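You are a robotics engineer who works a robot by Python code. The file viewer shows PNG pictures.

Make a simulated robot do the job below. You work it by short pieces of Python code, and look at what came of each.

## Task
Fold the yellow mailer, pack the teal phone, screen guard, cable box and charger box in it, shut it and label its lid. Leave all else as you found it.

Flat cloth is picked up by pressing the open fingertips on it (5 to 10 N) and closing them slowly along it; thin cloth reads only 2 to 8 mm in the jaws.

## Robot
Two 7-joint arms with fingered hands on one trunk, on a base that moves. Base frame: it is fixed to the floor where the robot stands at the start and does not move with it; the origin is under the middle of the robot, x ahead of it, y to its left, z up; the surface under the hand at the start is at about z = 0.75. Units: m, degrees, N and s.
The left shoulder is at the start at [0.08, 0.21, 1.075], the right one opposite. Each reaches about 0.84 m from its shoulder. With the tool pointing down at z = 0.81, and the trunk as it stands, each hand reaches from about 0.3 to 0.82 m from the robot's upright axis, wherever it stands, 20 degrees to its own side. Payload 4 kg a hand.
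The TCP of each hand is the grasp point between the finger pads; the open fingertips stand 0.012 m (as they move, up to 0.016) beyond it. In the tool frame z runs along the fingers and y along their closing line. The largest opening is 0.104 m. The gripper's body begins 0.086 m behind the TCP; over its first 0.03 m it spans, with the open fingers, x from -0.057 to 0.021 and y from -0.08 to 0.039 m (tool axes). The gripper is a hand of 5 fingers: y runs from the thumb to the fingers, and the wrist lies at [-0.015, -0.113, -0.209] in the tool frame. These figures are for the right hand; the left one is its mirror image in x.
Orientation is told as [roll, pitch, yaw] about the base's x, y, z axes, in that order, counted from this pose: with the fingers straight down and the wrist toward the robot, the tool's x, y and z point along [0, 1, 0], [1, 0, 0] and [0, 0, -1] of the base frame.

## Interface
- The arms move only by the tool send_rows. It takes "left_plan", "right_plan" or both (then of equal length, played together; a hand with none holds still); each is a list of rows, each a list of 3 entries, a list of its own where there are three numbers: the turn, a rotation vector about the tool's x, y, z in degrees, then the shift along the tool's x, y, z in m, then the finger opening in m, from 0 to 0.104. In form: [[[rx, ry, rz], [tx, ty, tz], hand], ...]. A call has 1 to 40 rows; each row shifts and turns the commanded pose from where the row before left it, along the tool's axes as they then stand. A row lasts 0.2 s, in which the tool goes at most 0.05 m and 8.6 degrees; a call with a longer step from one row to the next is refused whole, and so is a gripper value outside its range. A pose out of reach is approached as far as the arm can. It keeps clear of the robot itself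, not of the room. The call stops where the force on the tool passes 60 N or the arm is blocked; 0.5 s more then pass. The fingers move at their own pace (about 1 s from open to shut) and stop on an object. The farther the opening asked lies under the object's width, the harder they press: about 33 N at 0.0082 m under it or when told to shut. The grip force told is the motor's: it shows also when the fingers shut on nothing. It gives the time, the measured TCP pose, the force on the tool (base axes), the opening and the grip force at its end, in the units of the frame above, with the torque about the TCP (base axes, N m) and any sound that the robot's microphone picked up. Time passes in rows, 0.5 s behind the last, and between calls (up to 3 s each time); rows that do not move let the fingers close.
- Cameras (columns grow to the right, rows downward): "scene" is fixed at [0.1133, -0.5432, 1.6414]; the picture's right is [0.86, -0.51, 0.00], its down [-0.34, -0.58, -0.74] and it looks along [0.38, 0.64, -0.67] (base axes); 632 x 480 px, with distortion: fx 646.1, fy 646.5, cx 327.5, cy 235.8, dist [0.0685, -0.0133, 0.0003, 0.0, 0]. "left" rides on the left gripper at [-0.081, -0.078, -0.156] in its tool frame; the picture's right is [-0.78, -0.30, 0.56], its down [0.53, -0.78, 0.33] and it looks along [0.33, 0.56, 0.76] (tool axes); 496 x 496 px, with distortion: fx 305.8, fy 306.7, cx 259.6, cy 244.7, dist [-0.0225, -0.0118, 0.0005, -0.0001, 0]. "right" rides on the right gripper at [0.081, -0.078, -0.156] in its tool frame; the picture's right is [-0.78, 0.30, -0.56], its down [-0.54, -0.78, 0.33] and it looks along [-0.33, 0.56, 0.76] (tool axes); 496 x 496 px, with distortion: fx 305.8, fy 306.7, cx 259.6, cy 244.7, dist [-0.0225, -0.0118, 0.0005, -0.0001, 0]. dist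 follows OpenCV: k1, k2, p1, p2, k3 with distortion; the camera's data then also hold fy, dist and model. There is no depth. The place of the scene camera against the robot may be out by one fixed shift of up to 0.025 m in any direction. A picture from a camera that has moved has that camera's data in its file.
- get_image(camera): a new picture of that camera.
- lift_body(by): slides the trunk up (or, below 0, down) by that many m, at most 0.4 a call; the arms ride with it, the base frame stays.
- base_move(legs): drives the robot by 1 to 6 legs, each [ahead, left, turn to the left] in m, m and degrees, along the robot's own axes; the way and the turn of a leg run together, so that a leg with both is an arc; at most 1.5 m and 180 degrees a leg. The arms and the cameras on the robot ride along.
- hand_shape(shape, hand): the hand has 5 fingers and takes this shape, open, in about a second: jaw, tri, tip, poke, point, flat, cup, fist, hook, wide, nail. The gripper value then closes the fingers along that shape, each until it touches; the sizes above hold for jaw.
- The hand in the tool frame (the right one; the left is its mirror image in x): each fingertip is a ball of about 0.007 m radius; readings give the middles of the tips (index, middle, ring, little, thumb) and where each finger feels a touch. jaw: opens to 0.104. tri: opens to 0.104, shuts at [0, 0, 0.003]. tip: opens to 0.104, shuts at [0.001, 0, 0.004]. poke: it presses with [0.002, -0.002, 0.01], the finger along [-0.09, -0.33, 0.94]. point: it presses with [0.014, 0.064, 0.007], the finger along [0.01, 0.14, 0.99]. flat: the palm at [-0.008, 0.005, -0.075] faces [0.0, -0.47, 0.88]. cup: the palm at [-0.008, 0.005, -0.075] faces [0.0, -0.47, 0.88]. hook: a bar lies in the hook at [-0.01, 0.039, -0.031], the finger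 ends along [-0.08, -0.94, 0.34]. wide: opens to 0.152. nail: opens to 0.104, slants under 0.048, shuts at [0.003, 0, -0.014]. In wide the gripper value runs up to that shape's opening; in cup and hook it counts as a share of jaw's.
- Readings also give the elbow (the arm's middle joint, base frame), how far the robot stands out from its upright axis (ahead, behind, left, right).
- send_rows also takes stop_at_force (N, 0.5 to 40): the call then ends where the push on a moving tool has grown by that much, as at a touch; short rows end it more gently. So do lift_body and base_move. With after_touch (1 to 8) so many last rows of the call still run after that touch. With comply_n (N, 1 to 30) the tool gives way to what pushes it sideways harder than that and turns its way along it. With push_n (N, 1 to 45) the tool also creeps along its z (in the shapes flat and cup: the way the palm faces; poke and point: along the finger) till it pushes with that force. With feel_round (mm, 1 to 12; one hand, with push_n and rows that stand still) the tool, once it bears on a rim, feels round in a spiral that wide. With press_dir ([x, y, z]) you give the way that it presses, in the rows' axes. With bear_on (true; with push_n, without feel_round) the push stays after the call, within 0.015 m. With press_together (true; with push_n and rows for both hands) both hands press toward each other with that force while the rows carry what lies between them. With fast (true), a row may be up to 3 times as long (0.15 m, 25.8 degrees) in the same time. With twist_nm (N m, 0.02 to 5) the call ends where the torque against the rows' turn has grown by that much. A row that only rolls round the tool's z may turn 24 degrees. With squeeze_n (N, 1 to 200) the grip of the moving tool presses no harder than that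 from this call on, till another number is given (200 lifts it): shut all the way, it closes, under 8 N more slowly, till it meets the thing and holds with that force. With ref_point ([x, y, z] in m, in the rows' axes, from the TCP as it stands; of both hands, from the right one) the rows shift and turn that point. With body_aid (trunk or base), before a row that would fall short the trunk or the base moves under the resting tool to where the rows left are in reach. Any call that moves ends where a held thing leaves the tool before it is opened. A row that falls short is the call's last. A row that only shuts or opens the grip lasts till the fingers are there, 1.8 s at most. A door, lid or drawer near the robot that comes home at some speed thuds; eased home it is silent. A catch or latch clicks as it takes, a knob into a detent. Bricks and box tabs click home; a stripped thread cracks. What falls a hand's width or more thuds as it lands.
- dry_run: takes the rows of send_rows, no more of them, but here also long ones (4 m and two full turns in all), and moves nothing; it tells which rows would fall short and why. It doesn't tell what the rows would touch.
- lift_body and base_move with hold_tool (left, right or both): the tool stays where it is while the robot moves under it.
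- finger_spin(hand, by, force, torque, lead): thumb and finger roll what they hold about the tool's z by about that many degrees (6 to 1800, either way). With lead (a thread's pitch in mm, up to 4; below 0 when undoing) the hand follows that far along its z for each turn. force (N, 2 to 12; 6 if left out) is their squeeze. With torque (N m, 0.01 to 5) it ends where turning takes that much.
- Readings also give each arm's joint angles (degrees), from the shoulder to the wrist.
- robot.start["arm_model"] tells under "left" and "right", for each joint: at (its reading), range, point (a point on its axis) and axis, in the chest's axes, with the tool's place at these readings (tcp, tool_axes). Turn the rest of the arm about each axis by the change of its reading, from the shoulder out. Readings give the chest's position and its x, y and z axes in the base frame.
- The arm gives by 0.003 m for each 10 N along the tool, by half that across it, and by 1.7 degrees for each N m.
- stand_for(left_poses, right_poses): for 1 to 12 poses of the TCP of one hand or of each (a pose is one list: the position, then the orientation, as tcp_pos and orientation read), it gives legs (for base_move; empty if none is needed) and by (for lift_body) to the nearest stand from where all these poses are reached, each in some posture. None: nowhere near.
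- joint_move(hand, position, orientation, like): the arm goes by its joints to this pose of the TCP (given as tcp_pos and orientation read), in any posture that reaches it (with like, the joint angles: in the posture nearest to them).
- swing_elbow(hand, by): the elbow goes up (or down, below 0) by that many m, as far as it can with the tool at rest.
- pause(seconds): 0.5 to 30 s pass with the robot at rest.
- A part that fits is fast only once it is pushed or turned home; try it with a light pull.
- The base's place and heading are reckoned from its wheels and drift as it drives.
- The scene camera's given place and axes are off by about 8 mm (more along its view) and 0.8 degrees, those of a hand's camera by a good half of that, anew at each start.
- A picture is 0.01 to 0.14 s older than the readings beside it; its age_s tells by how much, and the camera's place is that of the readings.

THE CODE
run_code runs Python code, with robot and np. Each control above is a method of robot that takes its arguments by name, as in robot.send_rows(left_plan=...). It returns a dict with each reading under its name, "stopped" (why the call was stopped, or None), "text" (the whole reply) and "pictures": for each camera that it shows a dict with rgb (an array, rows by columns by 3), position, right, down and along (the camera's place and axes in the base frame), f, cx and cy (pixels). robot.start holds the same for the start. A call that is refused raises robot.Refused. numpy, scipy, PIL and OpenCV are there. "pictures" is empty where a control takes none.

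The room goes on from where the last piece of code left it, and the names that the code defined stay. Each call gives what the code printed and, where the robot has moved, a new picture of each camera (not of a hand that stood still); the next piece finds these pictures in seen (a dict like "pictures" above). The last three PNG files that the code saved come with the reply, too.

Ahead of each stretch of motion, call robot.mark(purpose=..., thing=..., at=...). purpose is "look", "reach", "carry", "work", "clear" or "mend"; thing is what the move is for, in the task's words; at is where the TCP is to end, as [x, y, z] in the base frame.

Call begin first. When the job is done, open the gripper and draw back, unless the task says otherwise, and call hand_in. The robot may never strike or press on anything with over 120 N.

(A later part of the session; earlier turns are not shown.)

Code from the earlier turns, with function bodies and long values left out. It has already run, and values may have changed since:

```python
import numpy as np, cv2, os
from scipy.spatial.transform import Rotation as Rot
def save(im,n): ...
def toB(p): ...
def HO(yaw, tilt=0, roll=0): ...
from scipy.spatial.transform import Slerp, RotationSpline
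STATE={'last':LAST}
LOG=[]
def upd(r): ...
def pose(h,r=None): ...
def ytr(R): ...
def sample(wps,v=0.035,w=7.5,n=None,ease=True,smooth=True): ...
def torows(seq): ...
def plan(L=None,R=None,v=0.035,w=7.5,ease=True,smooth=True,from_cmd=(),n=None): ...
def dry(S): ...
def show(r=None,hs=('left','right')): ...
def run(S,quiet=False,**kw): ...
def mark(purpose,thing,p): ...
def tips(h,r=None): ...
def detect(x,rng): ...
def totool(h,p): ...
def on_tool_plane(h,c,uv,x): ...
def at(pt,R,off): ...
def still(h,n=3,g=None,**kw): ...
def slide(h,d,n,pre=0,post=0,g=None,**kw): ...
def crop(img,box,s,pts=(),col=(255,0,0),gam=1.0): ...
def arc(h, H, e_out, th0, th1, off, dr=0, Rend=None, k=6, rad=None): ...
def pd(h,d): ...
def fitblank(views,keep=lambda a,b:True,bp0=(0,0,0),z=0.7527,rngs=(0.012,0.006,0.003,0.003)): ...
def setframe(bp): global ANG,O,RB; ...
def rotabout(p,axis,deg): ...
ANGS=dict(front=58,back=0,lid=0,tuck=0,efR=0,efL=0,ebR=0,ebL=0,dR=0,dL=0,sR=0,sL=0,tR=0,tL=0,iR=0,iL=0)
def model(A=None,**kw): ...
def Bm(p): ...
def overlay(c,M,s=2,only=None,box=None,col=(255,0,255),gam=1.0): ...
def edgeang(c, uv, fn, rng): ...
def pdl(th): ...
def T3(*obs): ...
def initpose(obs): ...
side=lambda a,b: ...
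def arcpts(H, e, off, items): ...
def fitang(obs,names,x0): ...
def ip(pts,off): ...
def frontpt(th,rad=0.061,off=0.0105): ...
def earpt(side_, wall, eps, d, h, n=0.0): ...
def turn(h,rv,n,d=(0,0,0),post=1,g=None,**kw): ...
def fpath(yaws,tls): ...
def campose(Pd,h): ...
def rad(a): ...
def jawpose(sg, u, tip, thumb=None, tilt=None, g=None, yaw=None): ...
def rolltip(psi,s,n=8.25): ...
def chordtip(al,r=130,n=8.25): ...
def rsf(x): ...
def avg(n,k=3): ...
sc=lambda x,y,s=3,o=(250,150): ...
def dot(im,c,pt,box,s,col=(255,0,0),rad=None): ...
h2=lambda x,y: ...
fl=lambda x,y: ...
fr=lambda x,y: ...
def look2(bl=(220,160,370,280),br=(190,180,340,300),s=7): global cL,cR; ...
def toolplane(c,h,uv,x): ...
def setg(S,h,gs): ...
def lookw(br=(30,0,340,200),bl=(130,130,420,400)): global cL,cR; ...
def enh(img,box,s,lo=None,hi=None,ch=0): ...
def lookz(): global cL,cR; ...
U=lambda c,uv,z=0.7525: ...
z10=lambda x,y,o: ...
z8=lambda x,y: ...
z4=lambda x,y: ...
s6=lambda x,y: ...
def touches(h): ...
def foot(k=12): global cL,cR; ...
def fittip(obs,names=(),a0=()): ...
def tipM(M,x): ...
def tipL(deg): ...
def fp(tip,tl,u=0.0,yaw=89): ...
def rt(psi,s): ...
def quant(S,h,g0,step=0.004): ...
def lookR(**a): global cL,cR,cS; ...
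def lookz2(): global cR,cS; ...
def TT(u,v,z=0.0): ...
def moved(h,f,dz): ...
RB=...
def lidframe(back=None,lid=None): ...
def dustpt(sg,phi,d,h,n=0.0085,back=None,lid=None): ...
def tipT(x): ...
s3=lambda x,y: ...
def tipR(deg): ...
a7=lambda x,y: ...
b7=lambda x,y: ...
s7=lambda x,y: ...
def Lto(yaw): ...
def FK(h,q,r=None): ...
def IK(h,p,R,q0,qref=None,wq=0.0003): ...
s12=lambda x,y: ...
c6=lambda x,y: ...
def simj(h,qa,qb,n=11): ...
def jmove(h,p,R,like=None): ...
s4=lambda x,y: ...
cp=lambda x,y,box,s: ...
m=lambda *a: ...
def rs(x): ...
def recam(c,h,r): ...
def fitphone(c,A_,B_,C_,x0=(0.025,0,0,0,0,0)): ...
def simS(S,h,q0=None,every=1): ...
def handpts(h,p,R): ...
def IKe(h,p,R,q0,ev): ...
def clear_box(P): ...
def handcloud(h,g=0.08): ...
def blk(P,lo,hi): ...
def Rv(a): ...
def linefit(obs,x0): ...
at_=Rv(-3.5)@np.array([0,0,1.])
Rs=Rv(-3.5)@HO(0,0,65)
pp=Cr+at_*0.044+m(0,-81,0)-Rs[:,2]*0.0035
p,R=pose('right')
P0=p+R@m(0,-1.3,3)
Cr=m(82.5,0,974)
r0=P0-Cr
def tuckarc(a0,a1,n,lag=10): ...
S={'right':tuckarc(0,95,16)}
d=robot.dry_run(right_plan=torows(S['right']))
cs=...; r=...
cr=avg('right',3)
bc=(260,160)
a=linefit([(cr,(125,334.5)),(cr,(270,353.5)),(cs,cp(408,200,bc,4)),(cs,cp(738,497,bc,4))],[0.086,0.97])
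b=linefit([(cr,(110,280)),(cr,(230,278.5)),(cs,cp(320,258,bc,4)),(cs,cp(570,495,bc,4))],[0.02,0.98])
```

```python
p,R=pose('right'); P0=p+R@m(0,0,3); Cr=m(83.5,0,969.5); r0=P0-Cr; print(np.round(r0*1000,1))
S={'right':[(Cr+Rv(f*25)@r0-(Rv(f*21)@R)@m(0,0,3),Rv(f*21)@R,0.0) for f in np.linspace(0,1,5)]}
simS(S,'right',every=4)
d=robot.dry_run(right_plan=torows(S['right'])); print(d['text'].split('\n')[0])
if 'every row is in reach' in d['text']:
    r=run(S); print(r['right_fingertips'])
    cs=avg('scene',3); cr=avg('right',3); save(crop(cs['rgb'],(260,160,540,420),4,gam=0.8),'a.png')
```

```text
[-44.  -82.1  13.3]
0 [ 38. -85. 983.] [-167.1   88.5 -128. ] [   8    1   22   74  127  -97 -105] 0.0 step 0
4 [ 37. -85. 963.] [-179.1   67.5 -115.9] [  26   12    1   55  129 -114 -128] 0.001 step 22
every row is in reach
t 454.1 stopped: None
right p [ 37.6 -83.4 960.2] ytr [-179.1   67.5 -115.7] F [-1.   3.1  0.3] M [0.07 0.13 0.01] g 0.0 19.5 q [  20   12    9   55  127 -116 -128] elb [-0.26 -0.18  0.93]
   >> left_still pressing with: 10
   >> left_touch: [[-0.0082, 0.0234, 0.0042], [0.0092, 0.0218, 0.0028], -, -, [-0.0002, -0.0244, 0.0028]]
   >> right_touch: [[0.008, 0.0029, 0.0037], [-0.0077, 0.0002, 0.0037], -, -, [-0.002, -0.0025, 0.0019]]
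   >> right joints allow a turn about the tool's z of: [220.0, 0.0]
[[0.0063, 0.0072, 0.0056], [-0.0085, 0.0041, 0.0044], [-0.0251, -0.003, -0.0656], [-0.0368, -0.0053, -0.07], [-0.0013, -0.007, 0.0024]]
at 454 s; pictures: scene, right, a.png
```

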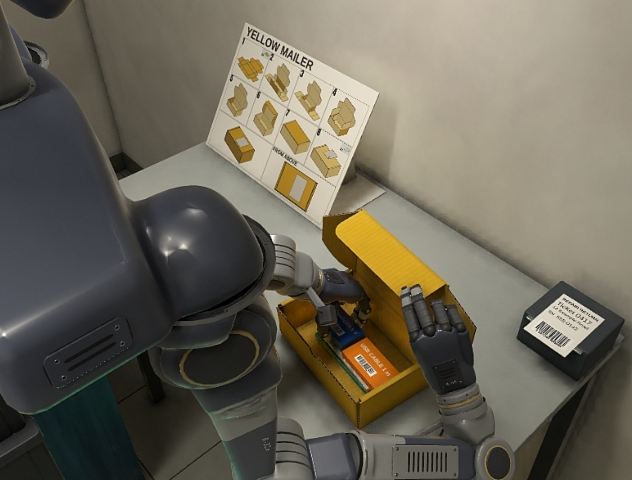

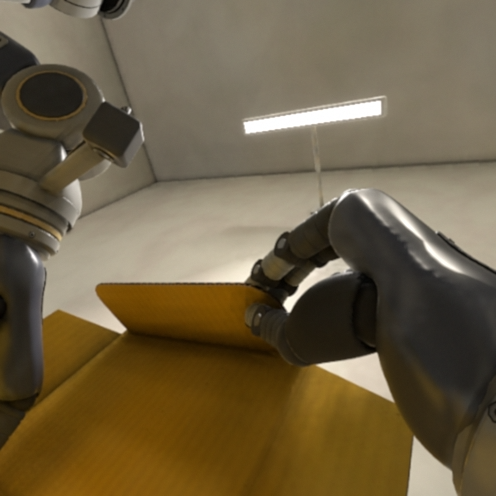

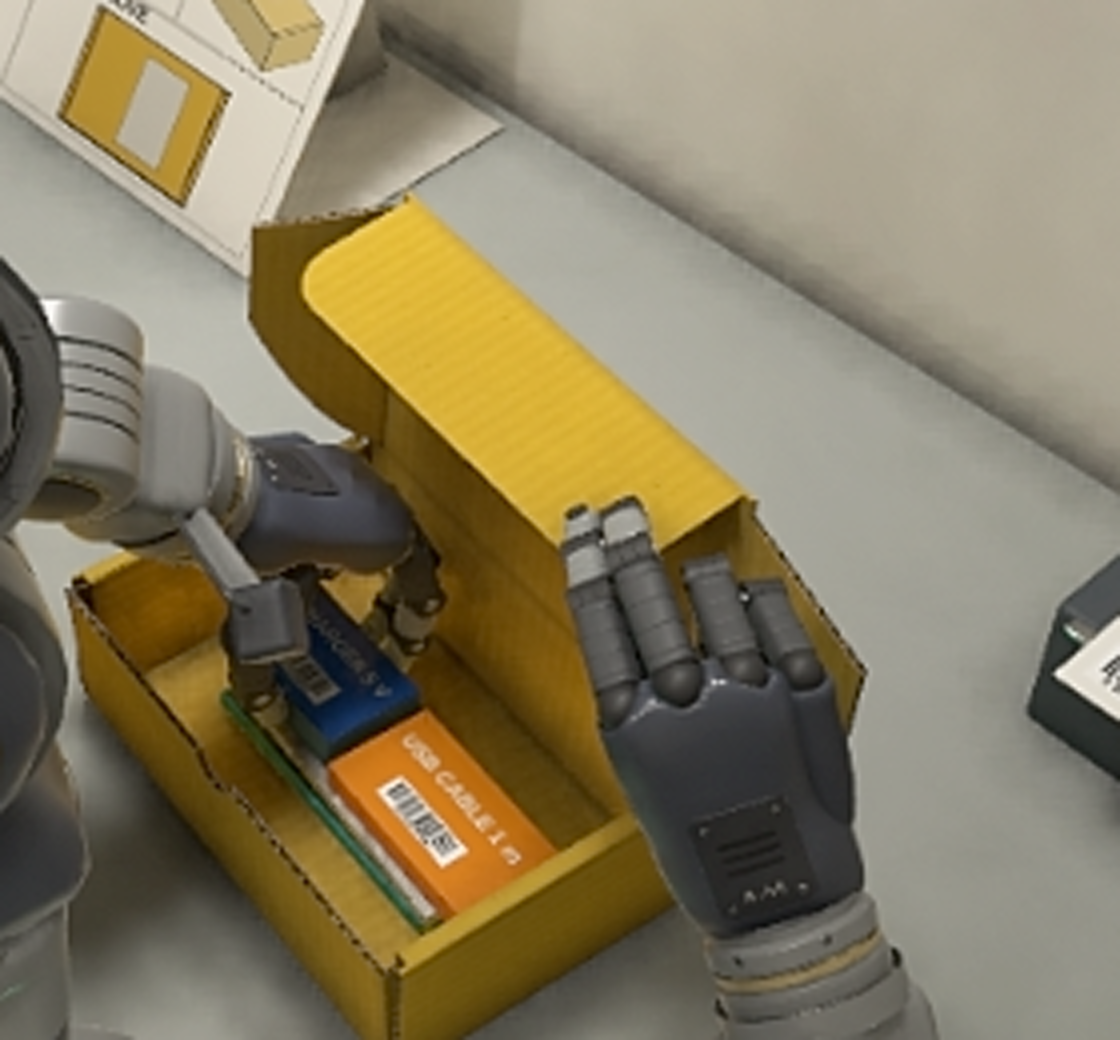

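```python
p,R=pose('right'); P0=p+R@m(0,0,3); Cr=m(84.5,0,969.5); r0=P0-Cr
back=[(Cr+Rv(-f*46)@r0-(Rv(-f*56)@R)@m(0,0,3),Rv(-f*56)@R,0.0) for f in np.linspace(0,1,8)]
pb,Rb,_=back[-1]
TH=lambda h,g: m(0,-(g*500+8),3)
gq=0.042; Rq=HO(40,0,90); th0=m(102,-150,923); pq=at(th0,Rq,TH('right',gq))
W=[(pb,Rb,0.03),(pb-Rb[:,2]*0.035,Rv(-8)@Rb,0.03),(m(62,-160,1005),HO(12,25,76),0.04),(m(118,-165,968),HO(32,4,88),gq),(pq+m(3,-6,8),Rq,gq),(pq,Rq,gq)]
n=sample(W,0.035,8,None,True,True); S2=sample(W,0.035,8,n,True,True)
S={'right':back[:-1]+[(pb,Rb,0.03)]+S2[1:]}
setg(S,'right',lambda i:0.0 if i<7 else (0.03 if i<11 else gq))
for p_,R_,g_ in S['right']:
    P=p_+handcloud('right',g_)@R_.T
    print(np.round(p_*1000),ytr(R_),g_,'flap',round(blk(P,(78,-169,826),(86,-100,948))),round(blk(P,(78,-135,940),(86,-100,962))))
simS(S,'right',every=4)
d=dry(S)
```

```text
[ 38. -83. 960.] [-179.1   67.5 -115.7] 0.0 flap 29 36
[ 37. -83. 966.] [-178.6   75.5 -116.2] 0.0 flap 31 36
[ 37. -83. 971.] [-176.8   83.5 -118. ] 0.0 flap 36 36
[ 37. -83. 977.] [-13.4  88.5  78.5] 0.0 flap 44 36
[ 38. -83. 982.] [-2.2 80.5 67.3] 0.0 flap 49 36
[ 40. -83. 987.] [-1.2 72.5 66.3] 0.0 flap 50 36
[ 42. -83. 992.] [-0.8 64.5 65.9] 0.0 flap 49 35
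[ 45. -83. 997.] [-0.6 56.5 65.7] 0.03 flap 48 34
[  38.  -99. 1001.] [-0.6 53.2 65.6] 0.03 flap 50 39
[  33. -122. 1005.] [ 0.7 46.1 66.5] 0.03 flap 49 51
[  38. -138. 1005.] [ 3.7 40.  68.9] 0.03 flap 45 57
[  47. -150. 1005.] [ 6.8 34.1 71.5] 0.042 flap 44 62
[  56. -158. 1005.] [10.1 28.2 74.3] 0.042 flap 44 63
[  67. -161. 1005.] [14.  22.7 76.9] 0.042 flap 44 60
[  79. -163. 1000.] [18.5 17.4 79.4] 0.042 flap 47 54
[  94. -164.  991.] [23.2 12.4 82.1] 0.042 flap 40 47
[ 109. -165.  979.] [28.1  7.5 85.3] 0.042 flap 28 44
[ 121. -163.  963.] [33.5  3.2 88.3] 0.042 flap 17 44
[ 129. -144.  936.] [38.9  0.5 89.7] 0.042 flap 12 30
[ 126. -134.  923.] [40. -0. 90.] 0.042 flap 9 26
0 [ 38. -83. 960.] [-179.1   67.5 -115.7] [  30   12   -5   54  130 -114 -129] 0.001 step 14
4 [ 38. -83. 982.] [-2.2 80.5 67.3] [ 33  -3  -2  80 124 -90 -94] 0.0 step 9
8 [  38.  -99. 1001.] [-0.6 53.2 65.6] [ 35  -8   2  98 107 -78 -58] 0.0 step 6
12 [  56. -158. 1005.] [10.1 28.2 74.3] [ 40  13   6  85  95 -98 -23] 0.0 step 6
16 [ 109. -165.  979.] [28.1  7.5 85.3] [  38   37   -1   48   89 -110  -14] 0.0 step 13
19 rows; every row is in reach
right fingertips at the last pose, as now bent (base frame): [[0.634, -0.098, 0.931], [0.633, -0.101, 0.915], [0.675, -0.157, 0.899], [0.677, -0.161, 0.887], [0.626, -0.11, 0.923]]
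at 454 s; pictures: scene
```

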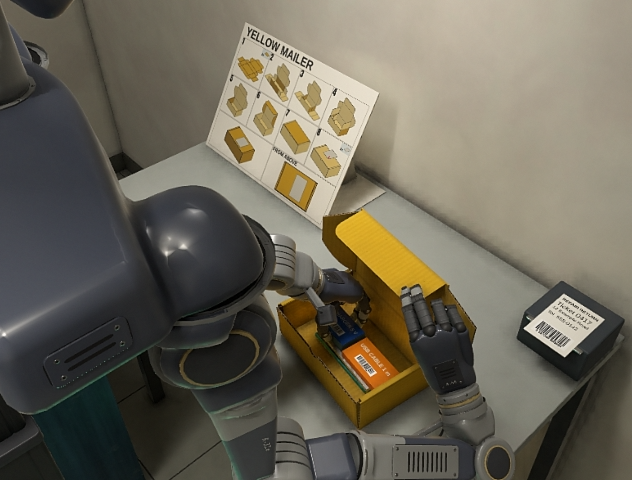

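```python
mark('reach','mailer dust flap',pq)
r=run(S)
cs=avg('scene',3); cr=avg('right',3); save(overlay(cs,model(tuck=50),4,only=('dR','lid','tuck','dL'),box=(260,160,540,420),gam=0.8),'a.png'); save(overlay(cr,model(tuck=50),2,only=('dR','lid','tuck','dL')),'b.png')
```

```text
t 459.0 stopped: None
right p [ 126.7 -133.6  923.3] ytr [39.9 -0.2 89.8] F [-0.5 -0.7 -0.8] M [-0.03 -0.02 -0.02] g 0.0417 0.1 q [  30   55    4    6   73 -112  -32] elb [-0.08 -0.26  1.04]
   >> left_still pressing with: 10
   >> left_touch: [[-0.0092, 0.0241, 0.0045], [0.0087, 0.0227, 0.0041], -, -, [0.0001, -0.0247, 0.0026]]
   >> right joints allow a turn about the tool's z of: [90.0, 0.0]
at 459 s; pictures: scene, right, a.png, b.png
```

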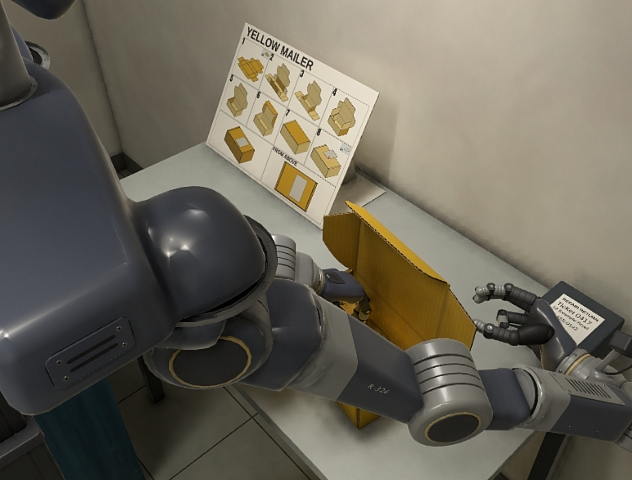

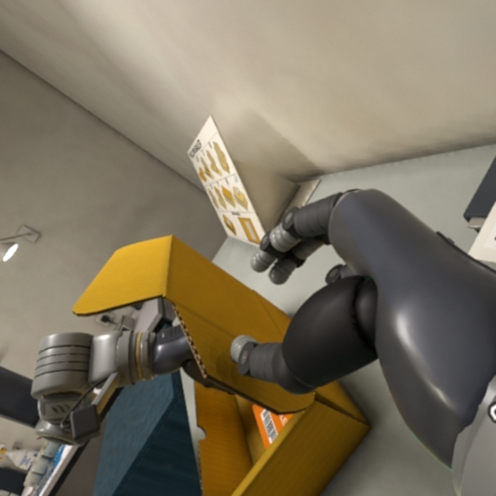

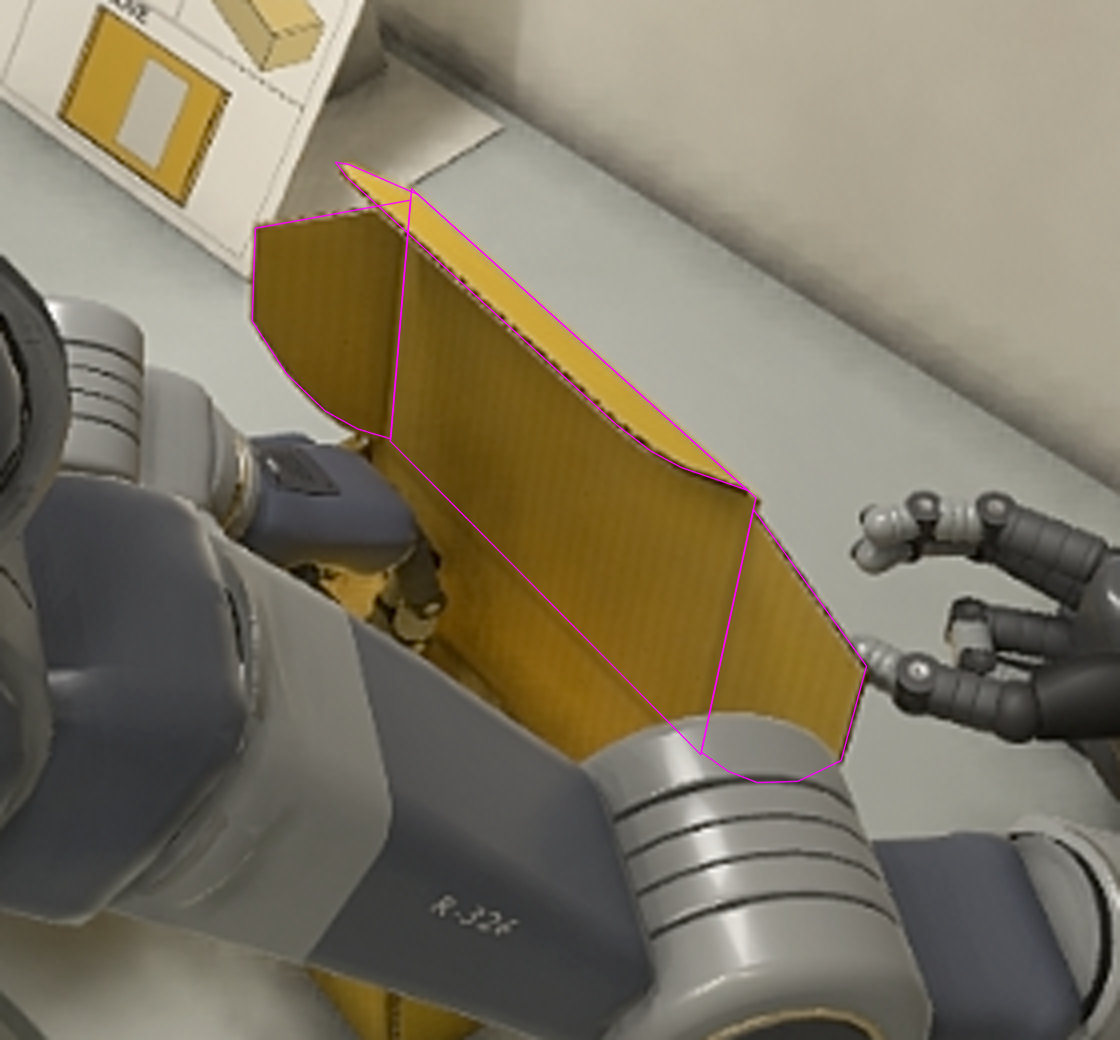

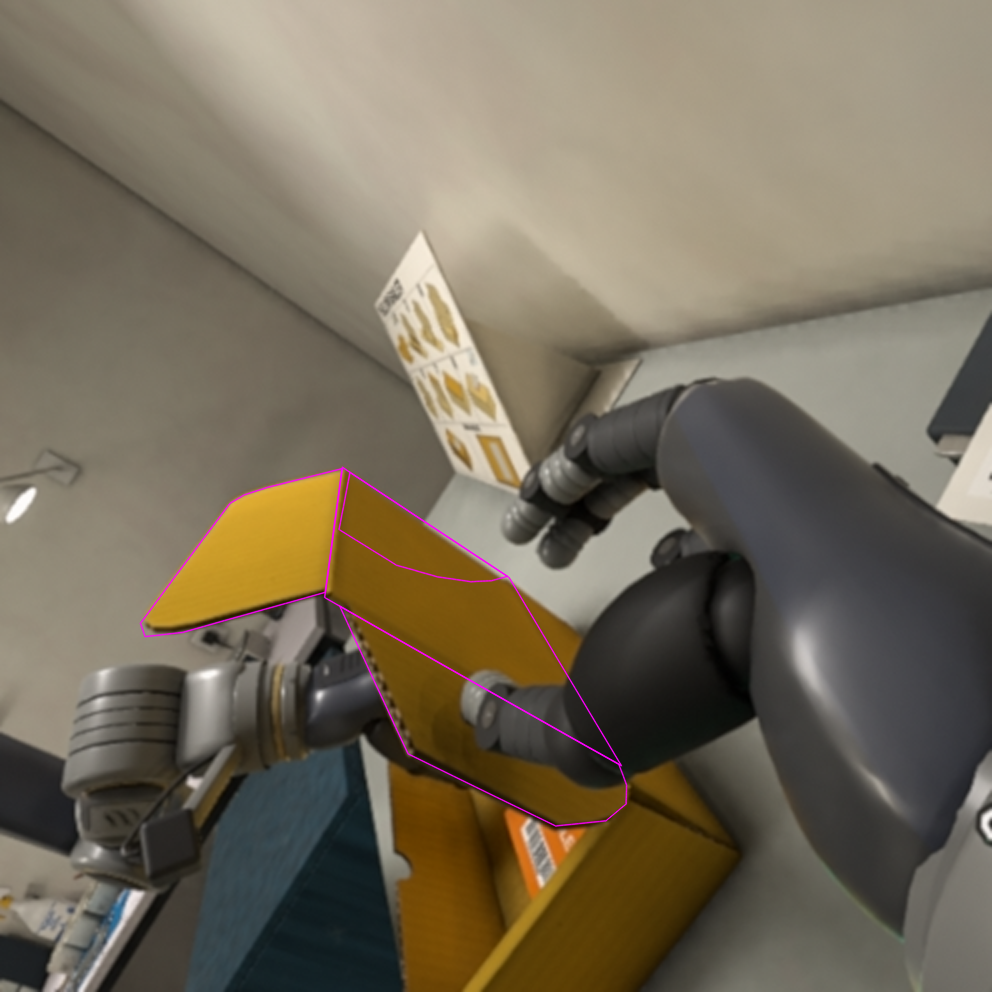

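```python
ANGS['tuck']=50
gq=0.046
W=[]
for ph in np.linspace(-3,92,12):
    Rq=HO(40-13*np.clip(ph/75,0,1),0,90); d_=0.046-0.002*max(ph,0)/92
    W.append((at(dustpt(-1,ph,d_,0.096),Rq,TH('right',gq)),Rq,gq))
p,R=pose('right')
S={'right':[(p,R,gq)]+W}
print(np.round((W[-1][0]+W[-1][1]@m(0,30,4))*1000,1),np.round(dustpt(-1,92,0.044,0.096)*1000,1))
d=robot.dry_run(right_plan=torows(S['right'])); print(d['text'].split('\n')[0])
if 'every row is in reach' in d['text']:
    mark('work','mailer dust flap',W[-1][0])
    r=run(S); print(r['right_fingertips'],np.round(tips('right')*1000,1))
    cs=avg('scene',3); cr=avg('right',3); save(overlay(cs,model(dR=92),4,only=('dR','lid','tuck','dL'),box=(260,160,540,420),gam=0.8),'a.png'); save(overlay(cr,model(dR=92),2,only=('dR','lid','tuck')),'b.png')
```

```text
[ 94.2 -83.4 923.8] [  40.3 -112.   923.8]
every row is in reach
t 461.9 stopped: None
right p [  68.2 -103.2  925.5] ytr [26.8 -0.  90. ] F [ 3.8 -2.4  1. ] M [-0.03 -0.01  0.07] g 0.0458 0.1 q [  25   22   12   59   83 -107  -10] elb [-0.2  -0.2   0.94]
   >> left_still pressing with: 10
   >> left_touch: [[-0.0099, 0.0221, 0.0041], [0.0098, 0.0224, 0.0037], -, -, [0.001, -0.0258, 0.0029]]
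   >> right_touch: [-, -, -, -, [-0.006, -0.0346, 0.0093]]
   >> right joints allow a turn about the tool's z of: [130.0, -40.0]
[[0.009, 0.0299, 0.0034], [-0.008, 0.03, 0.004], [-0.0245, -0.006, -0.0561], [-0.0357, -0.0082, -0.0619], [-0.0004, -0.0309, 0.003]] [[  93.4  -86.6  934.5]
 [  93.2  -86.1  917.5]
 [  88.2 -155.9  901. ]
 [  88.9 -162.1  889.8]
 [  39.3 -114.5  925.1]]
at 462 s; pictures: scene, right, a.png, b.png
```

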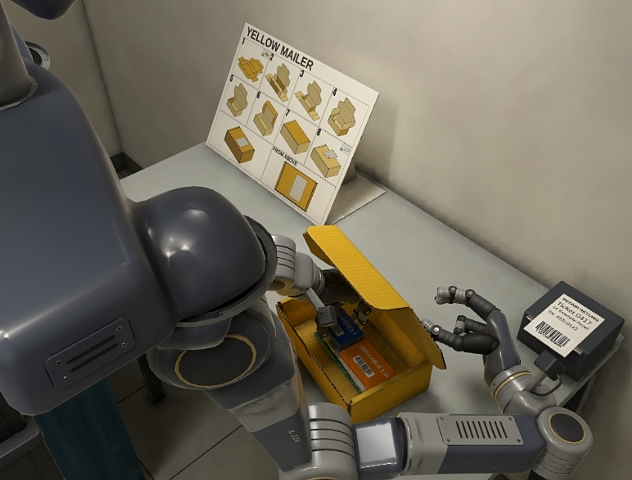

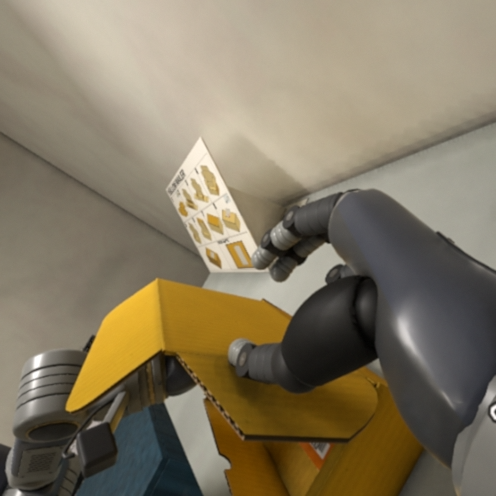

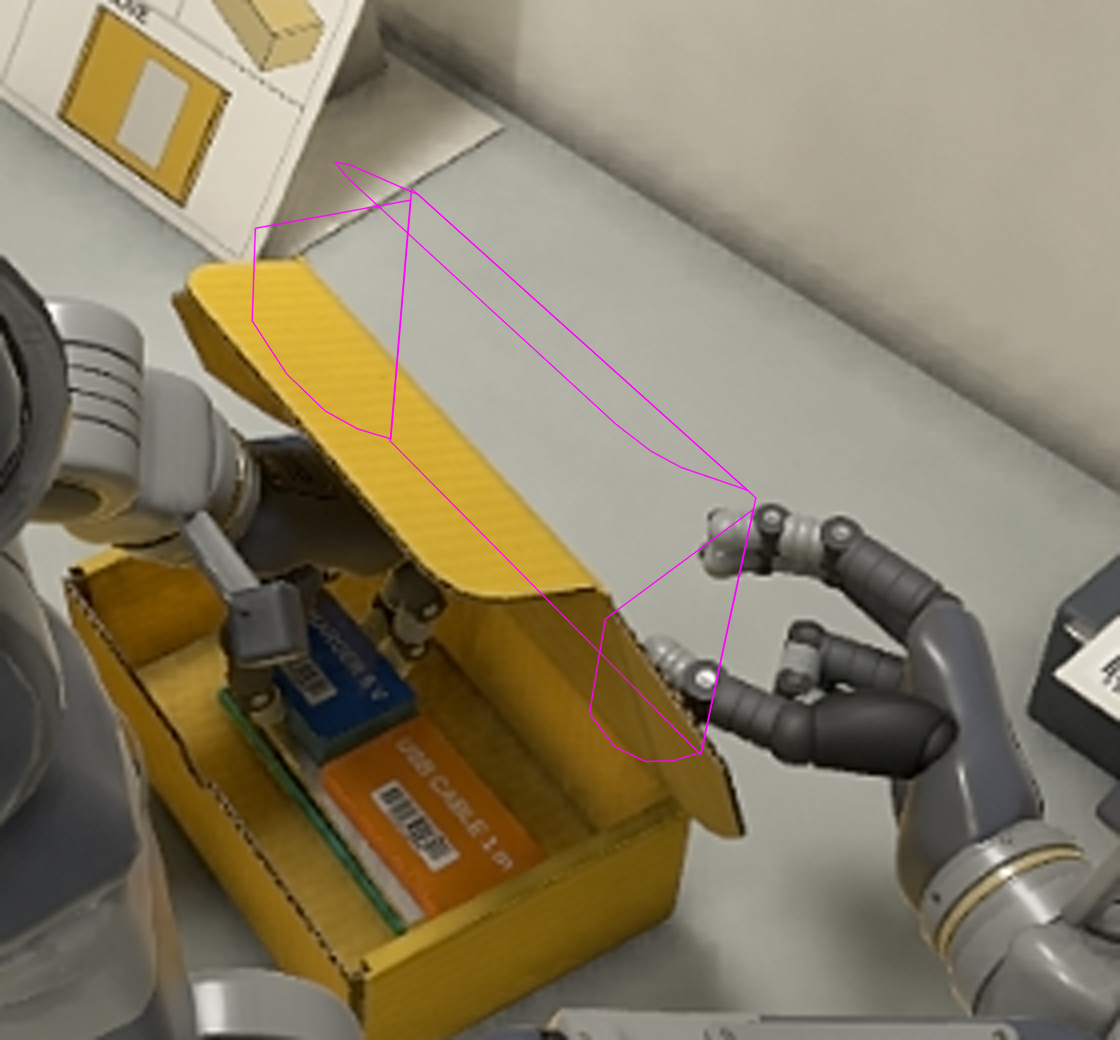

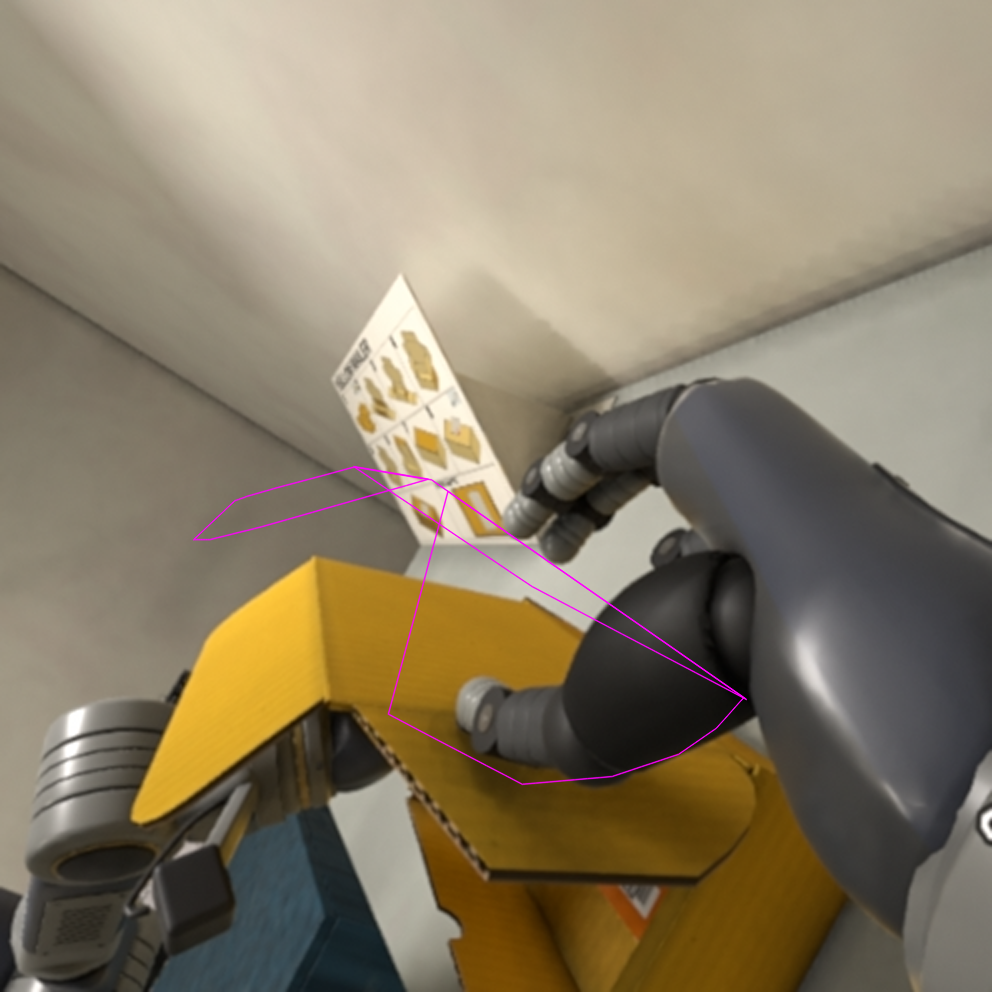

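```python
cl=avg('left',3); save(crop(cl['rgb'],(0,0,496,496),2,gam=0.6),'a.png')
bq=(260,160)
obs=[(cs,'front',2,cp(67,590,bq,4)),(cs,'front',6,cp(360,982,bq,4)),(cs,'base',1,cp(672,913,bq,4)),(cs,'lid',2,cp(303,260,bq,4)),(cs,'lid',3,cp(608,594,bq,4)),(cs,'dR',5,cp(718,757,bq,4)),
     (cr,'lid',2,h2(316,557)),(cr,'lid',3,h2(331,709)),(cr,'dR',5,h2(489,878)),(cr,'dR',4,h2(697,882)),(cr,'back',2,h2(528,599)),(cs,'dL',5,cp(172,296,bq,4))]
x=fittip(obs,('lid','dR','back','dL'),(30,0,85,49))
print(STATE['last']['text'])
```

```text
shift [-5.8 -2.5] yaw,tip [-2.54  0.  ] {'lid': np.float64(19.7), 'dR': np.float64(4.5), 'back': np.float64(89.3), 'dL': np.float64(43.7)} [-0.6 -2.6 -0.5  0.1  1.6  1.  -1.3 -0.   1.2  0.8  2.8  3.  -2.7 -0.4
 -2.9 -2.3 -2.1  1.4  0.7 -1.5 -1.9 -3.4  0.4  0.8]
time: 461.9
left_tcp_pos: [0.4989, 0.0631, 0.7805]
left_orientation: [-0.1, -0.3, 3.5]
left_ft_force: [-0.8, 0.5, 9.4]
left_still pressing with: 10
left_moment: [-0.06, -0.05, -0.08]
left_grip_width: 0.0419
left_finger_force: 12.1
left_shape: tri
left_fingertips: [[-0.009, 0.0268, 0.004], [0.0088, 0.0267, 0.0041], [0.0244, -0.0053, -0.0659], [0.0373, -0.005, -0.0692], [0.0004, -0.0305, 0.0035]]
left_touch: [[-0.0099, 0.0221, 0.0041], [0.0098, 0.0224, 0.0037], -, -, [0.001, -0.0258, 0.0029]]
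left_joint angles: [-28.4, 6.0, -17.5, 92.7, -21.5, -68.9, 40.3]
left_elbow: [0.1404, 0.2407, 0.9272]
right_tcp_pos: [0.5717, -0.0787, 0.9255]
right_orientation: [90.0, 0.0, 30.4]
right_ft_force: [3.9, -2.2, 1.0]
right_moment: [-0.03, -0.01, 0.07]
right_grip_width: 0.0458
right_finger_force: 0.1
right_shape: tri
right_fingertips: [[0.009, 0.0299, 0.0034], [-0.008, 0.03, 0.004], [-0.0245, -0.006, -0.0561], [-0.0357, -0.0082, -0.0619], [-0.0004, -0.0309, 0.003]]
right_touch: [-, -, -, -, [-0.006, -0.0346, 0.0093]]
right_joint angles: [25.2, 22.2, 11.9, 58.7, 82.6, -106.9, -10.0]
right_elbow: [0.3069, -0.195, 0.9401]
right joints allow a turn about the tool's z of: [130.0, -40.0]
trunk travel left (down, up): [-0.601, 0.239]
robot x, y, heading: [0.0897, 0.0132, 11.7]
stands out: [0.526, 0.27, 0.296, 0.469]
chest position: [0.0917, 0.0133, 1.2259]
chest axes: [[0.9788, 0.2049, -0.0014], [-0.2049, 0.9788, 0.0009], [0.0016, -0.0006, 1.0]]
at 462 s; pictures: a.png
```

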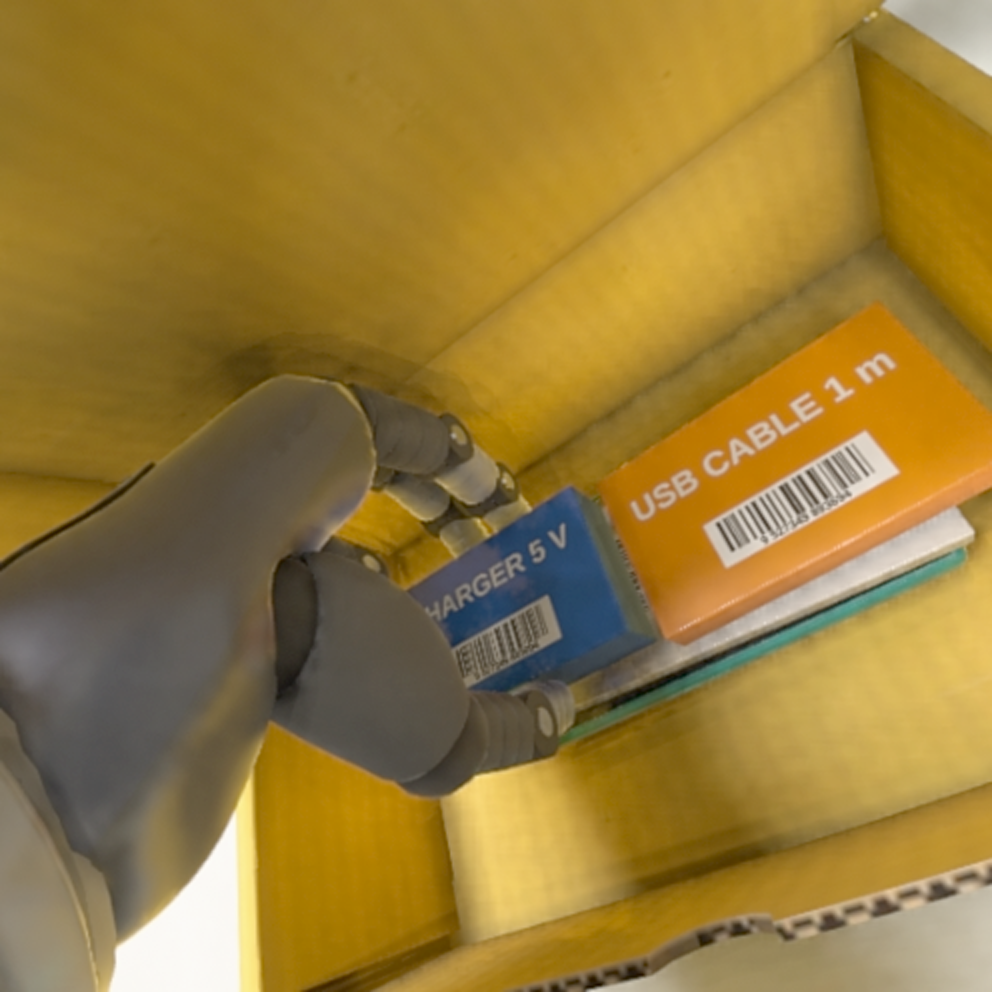

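```python
r=upd(robot.pause(seconds=1.0)); LOG.append(r); show(r)
# earlier forces while creasing the left dust flap
for l in LOG:
    if 300<l['time']<336:
        print(l['time'],'L',np.round(toB(np.array(l['left_tcp_pos']))*1000),np.round(l.get('left_mean force',l['left_ft_force']),1),l['left_grip_width'],'R',np.round(toB(np.array(l['right_tcp_pos']))*1000),np.round(l.get('right_mean force',l['right_ft_force']),1))
```

```text
t 462.9 stopped: None
left p [  4.4  43.2 780.5] ytr [-0.3  0.3 -0.1] F [-0.5 -0.2  9.7] M [-0.03  0.03 -0.13] g 0.0419 11.7 q [-28   6 -18  93 -22 -69  40] elb [-0.34  0.24  0.93]
right p [  68.4 -102.7  926.8] ytr [26.9  0.1 90.2] F [ 2.5 -1.1  1.2] M [-0.03  0.05  0.05] g 0.0466 0.0 q [  25   22   12   59   83 -107  -10] elb [-0.21 -0.2   0.94]
   >> left_mean force: [-1.39, -0.15, 9.11]
   >> left_still pressing with: 10
   >> left_touch: [[-0.009, 0.0217, 0.0036], [0.0104, 0.0217, 0.004], -, -, [0.001, -0.0257, 0.0035]]
   >> right_mean force: [3.12, -1.23, 1.37]
   >> right_touch: [-, -, -, -, [-0.0061, -0.0381, 0.0037]]
302.5 L [ 12. 182. 769.] [-1.6 -0.4 42.9] 0.0083 R [-119. -325.  788.] [-0.4  0.5 -0.2]
304.7 L [ 12. 182. 769.] [-2.4  1.4 41.3] 0.0079 R [-114. -305.  733.] [ 0.7 -0.6 -0.2]
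306.9 L [ 13. 183. 769.] [-1.3  6.3 35.4] 0.0079 R [ -88. -187.  792.] [-0.4 -1.6 -0.5]
308.3 L [ 12. 178. 768.] [-4.3  6.6 37.8] 0.008 R [ -88. -187.  792.] [-0.3  0.1 -0.8]
313.0 L [ 12. 178. 768.] [-2.9  6.2 38. ] 0.008 R [-55. -32. 827.] [-0.7 -1.2  1.9]
314.7 L [ 12. 178. 768.] [-3.4  5.7 39. ] 0.008 R [-54. -30. 800.] [-0.1  1.4  3.4]
317.0 L [ 13. 178. 767.] [-2.4  2.5 37.2] 0.0079 R [-37. -40. 779.] [-4.1  6.9  1.7]
319.1 L [ 13. 178. 767.] [-2.1  3.  36.7] 0.0079 R [-36. -45. 779.] [-4.4  2.   3.2]
320.9 L [ 13. 179. 767.] [ 0.9  3.7 36.2] 0.0079 R [-35. -41. 770.] [-8.6 -4.8 37.6]
323.0 L [ -7. 150. 770.] [1.2 3.7 0.9] 0.0081 R [ 15. -74. 772.] [-2.5 -0.6  6.5]
323.7 L [ -6. 150. 769.] [1.3 3.3 0. ] 0.008 R [ 15. -71. 771.] [-1.8 -2.8 18.9]
328.5 L [ 12. 237. 921.] [-0.4 -0.2  0.2] 0.0986 R [ 14. -71. 770.] [-0.5 -2.4 30.4]
331.2 L [-43. 164. 928.] [-0.7  1.6  0.3] 0.0989 R [ 15. -74. 768.] [ 0.5 -7.8 29.3]
332.6 L [-44. 165. 927.] [-0.7  1.1 -0.8] 0.0987 R [ 15. -68. 767.] [-1.4 -7.3 30.3]
333.7 L [-40. 247. 929.] [ 0.1  0.6 -0.5] 0.0991 R [ 15. -68. 767.] [-0.8 -5.5 30.5]
at 463 s; pictures: scene
```

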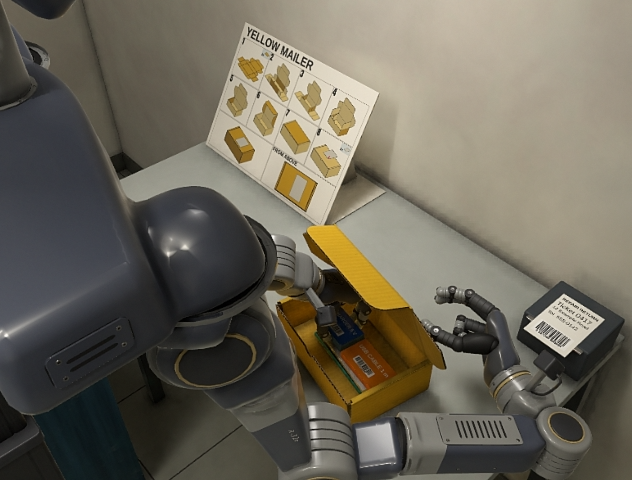

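```python
setframe(np.r_[RB[:2,:2]@x[:2],np.radians(x[2])]); print(np.round(tips('right')*1000,1),np.round(pose('left')[0]*1000,1),ytr(pose('left')[1]))
def lidth(th):   # lid angle from vertical -> (back,lid)
    b=85+4.3*np.clip((th+2.2)/8,0,1); return b,90+th-b
def corner(h,th,gam=40,pitch=15,yaw=27,d=0.046,hh=0.098,phi=92,g=0.046):
    sg=1 if h=='left' else -1; b,l=lidth(th)
    R=Rv(th+pitch)@HO(-sg*yaw,0,-sg*(90-gam))
    return at(dustpt(sg,phi,d,hh,back=b,lid=l),R,TH(h,g)),R,g
for gam in (30,45):
    for h,q0_ in (('right',STATE['last']['right_joint angles']),('left',[-10,15,-20,80,-70,-90,0])):
        print(h,gam); simS({h:[corner(h,th,gam) for th in (-2,15,32,50)]},h,q0=q0_)
        print('  wrist',[np.round((p_+R_@m(15 if h=='left' else -15,-113,-209))*1000).tolist() for p_,R_,g_ in [corner(h,th,gam) for th in (-2,50)]],'cam',[np.round((p_+R_@m(-81 if h=='left' else 81,-78,-156))*1000).tolist() for p_,R_,g_ in [corner(h,th,gam) for th in (-2,50)]])
p_,R_,g_=corner('right',-2,45); Hh,al,nin=lidframe(*lidth(-2))
for o in ((8.5,30,3.5),(-8,30,4),(0,-31,3),(-25,-5,-38),(-25,22,-38)):
    w=p_+R_@m(*o)-Hh; print(o,'h,n,v',np.round([w@al*1000,w@nin*1000,w[1]*1000],1))
```

```text
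frame [0.49151444 0.01718633] 1.0253977293636356
[[ 102.9  -79.2  935.9]
 [ 102.7  -78.5  918.9]
 [ 100.9 -148.5  902.1]
 [ 101.9 -154.6  890.9]
 [  50.6 -110.5  927.4]] [  8.2  46.1 780.5] [ 2.3  0.3 -0.1]
right 30
0 [  66. -100.  934.] [27.6 11.6 54. ] [  25   14   10   89   69 -100  -22] 0.0 step 31
1 [  30. -100.  925.] [30.5 26.5 45.3] [ 27   3  12  97  77 -96 -40] 0.0 step 19
2 [   3. -100.  907.] [36.8 40.7 34. ] [ 29  -6  13  98  85 -94 -64] 0.0 step 23
3 [ -19. -100.  881.] [50.3 53.9 15.8] [ 31 -12  13  92  93 -96 -90] 0.0 step 27
  wrist [[30.0, -319.0, 1019.0], [-108.0, -319.0, 906.0]] cam [[7.0, -220.0, 1072.0], [-164.0, -220.0, 919.0]]
left 30
0 [ 66. 100. 934.] [-27.6  11.6 -54. ] [-15  28  27  74  58 -96 -25] 0.0 step 128
1 [ 30. 100. 925.] [-30.5  26.5 -45.3] [-18  16  29  85  69 -90 -41] 0.0 step 15
2 [  3. 100. 907.] [-36.8  40.7 -34. ] [-20   5  30  88  81 -85 -62] 0.0 step 21
3 [-19. 100. 881.] [-50.3  53.9 -15.8] [-20  -2  29  83  94 -83 -89] 0.0 step 27
  wrist [[30.0, 319.0, 1019.0], [-108.0, 319.0, 906.0]] cam [[7.0, 220.0, 1072.0], [-164.0, 220.0, 919.0]]
right 45
0 [  65. -100.  934.] [27.6 11.6 39. ] [ 24  11   8 101  59 -96 -22] 0.0 step 42
1 [  29. -100.  925.] [30.5 26.5 30.3] [ 26  -4  10 110  68 -87 -43] 0.0 step 20
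2 [   2. -100.  907.] [36.8 40.7 19. ] [ 30 -16  10 109  82 -81 -71] 0.0 step 28
3 [ -19. -100.  881.] [50.3 53.9  0.8] [  35  -23    9  100   96  -84 -102] 0.0 step 31
  wrist [[6.0, -292.0, 1061.0], [-156.0, -292.0, 913.0]] cam [[-17.0, -182.0, 1087.0], [-190.0, -182.0, 911.0]]
left 45
0 [ 65. 100. 934.] [-27.6  11.6 -39. ] [-11  24  14  86  53 -89 -22] 0.0 step 123
1 [ 29. 100. 925.] [-30.5  26.5 -30.3] [-12   9  15  98  62 -79 -39] 0.0 step 17
2 [  2. 100. 907.] [-36.8  40.7 -19. ] [-11  -4  15 100  77 -68 -65] 0.0 step 26
3 [-19. 100. 881.] [-50.3  53.9  -0.8] [ -7 -12  11  93  97 -67 -99] 0.0 step 35
  wrist [[6.0, 292.0, 1061.0], [-156.0, 292.0, 913.0]] cam [[-17.0, 182.0, 1087.0], [-190.0, 182.0, 911.0]]
(8.5, 30, 3.5) h,n,v [116.8  -2.  -78.5]
(-8, 30, 4) h,n,v [106.5 -10.  -88.6]
(0, -31, 3) h,n,v [  98.    46.3 -111.9]
(-25, -5, -38) h,n,v [ 120.4    6.4 -141.7]
(-25, 22, -38) h,n,v [ 126.6  -16.9 -129.4]
at 463 s; pictures: none, as the robot has not moved
```

```python
gq=0.052
p,R=pose('right'); Rend=corner('right',-1,32)[1]
sl=Slerp([0,1],Rot.from_matrix([R,Rend]))
keys=[(None,m(72,-134,914),0.0),(None,None,0.1)]
pts=[(m(73,-133,915),0.05)]
for ph,th,d_,h_,f in ((10,6,54,78,0.2),(22,7,54,76,0.32),(35,6.5,54,76,0.44),(48,5,54,78,0.56),(60,3.5,52,82,0.68),(72,2,50,87,0.8),(83,0.5,47,92,0.9),(93,-1,44,96,1.0)):
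    b,l=lidth(th); pts.append((dustpt(-1,ph,d_/1000,h_/1000,back=b,lid=l),f))
W=[(at(q_,sl(f).as_matrix(),TH('right',gq)),sl(f).as_matrix(),gq) for q_,f in pts]
print([np.round(q_*1000).tolist() for q_,f in pts])
S=plan(R=W,v=0.011,w=5); setg(S,'right',lambda i:gq)
d=robot.dry_run(right_plan=torows(S['right'])); print(len(S['right']),d['text'].split('\n')[0])
if 'every row is in reach' in d['text']:
    mark('work','mailer dust flap',W[-1][0])
    r=run(S); print(np.round(tips('right')*1000,1))
    b,l=lidth(-1)
    cs=avg('scene',3); cr=avg('right',3); save(overlay(cs,model(dR=93,back=b,lid=l),4,only=('dR','lid','tuck','dL','front'),box=(260,160,540,440),gam=0.8),'a.png'); save(overlay(cr,model(dR=93,back=b,lid=l),2,only=('dR','lid','tuck')),'b.png')
```

```text
[[73.0, -133.0, 915.0], [66.0, -160.0, 904.0], [54.0, -158.0, 900.0], [43.0, -154.0, 899.0], [35.0, -147.0, 901.0], [31.0, -138.0, 906.0], [30.0, -129.0, 912.0], [33.0, -119.0, 918.0], [37.0, -111.0, 923.0]]
16 every row is in reach
t 466.3 stopped: None
right p [ 69.5 -96.9 929.6] ytr [27.9 12.6 51.3] F [ 0.1 -2.9 -1.1] M [-0.01 -0.03  0.12] g 0.0534 0.1 q [ 27  13   7  91  69 -98 -23] elb [-0.24 -0.2   0.93]
   >> left_still pressing with: 10
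   >> left_touch: [[-0.0087, 0.0215, 0.0035], [0.0091, 0.022, 0.0047], -, -, [0.0004, -0.0264, 0.0028]]
   >> right_touch: [-, -, -, -, [0.0038, -0.0371, 0.0099]]
   >> right joints allow a turn about the tool's z of: [80.0, -130.0]
[[  93.1  -74.4  941.9]
 [ 100.2  -82.9  928.2]
 [  88.8 -153.6  943.9]
 [  93.3 -164.2  938.4]
 [  37.7 -111.7  920.1]]
at 467 s; pictures: scene, right, a.png, b.png
```

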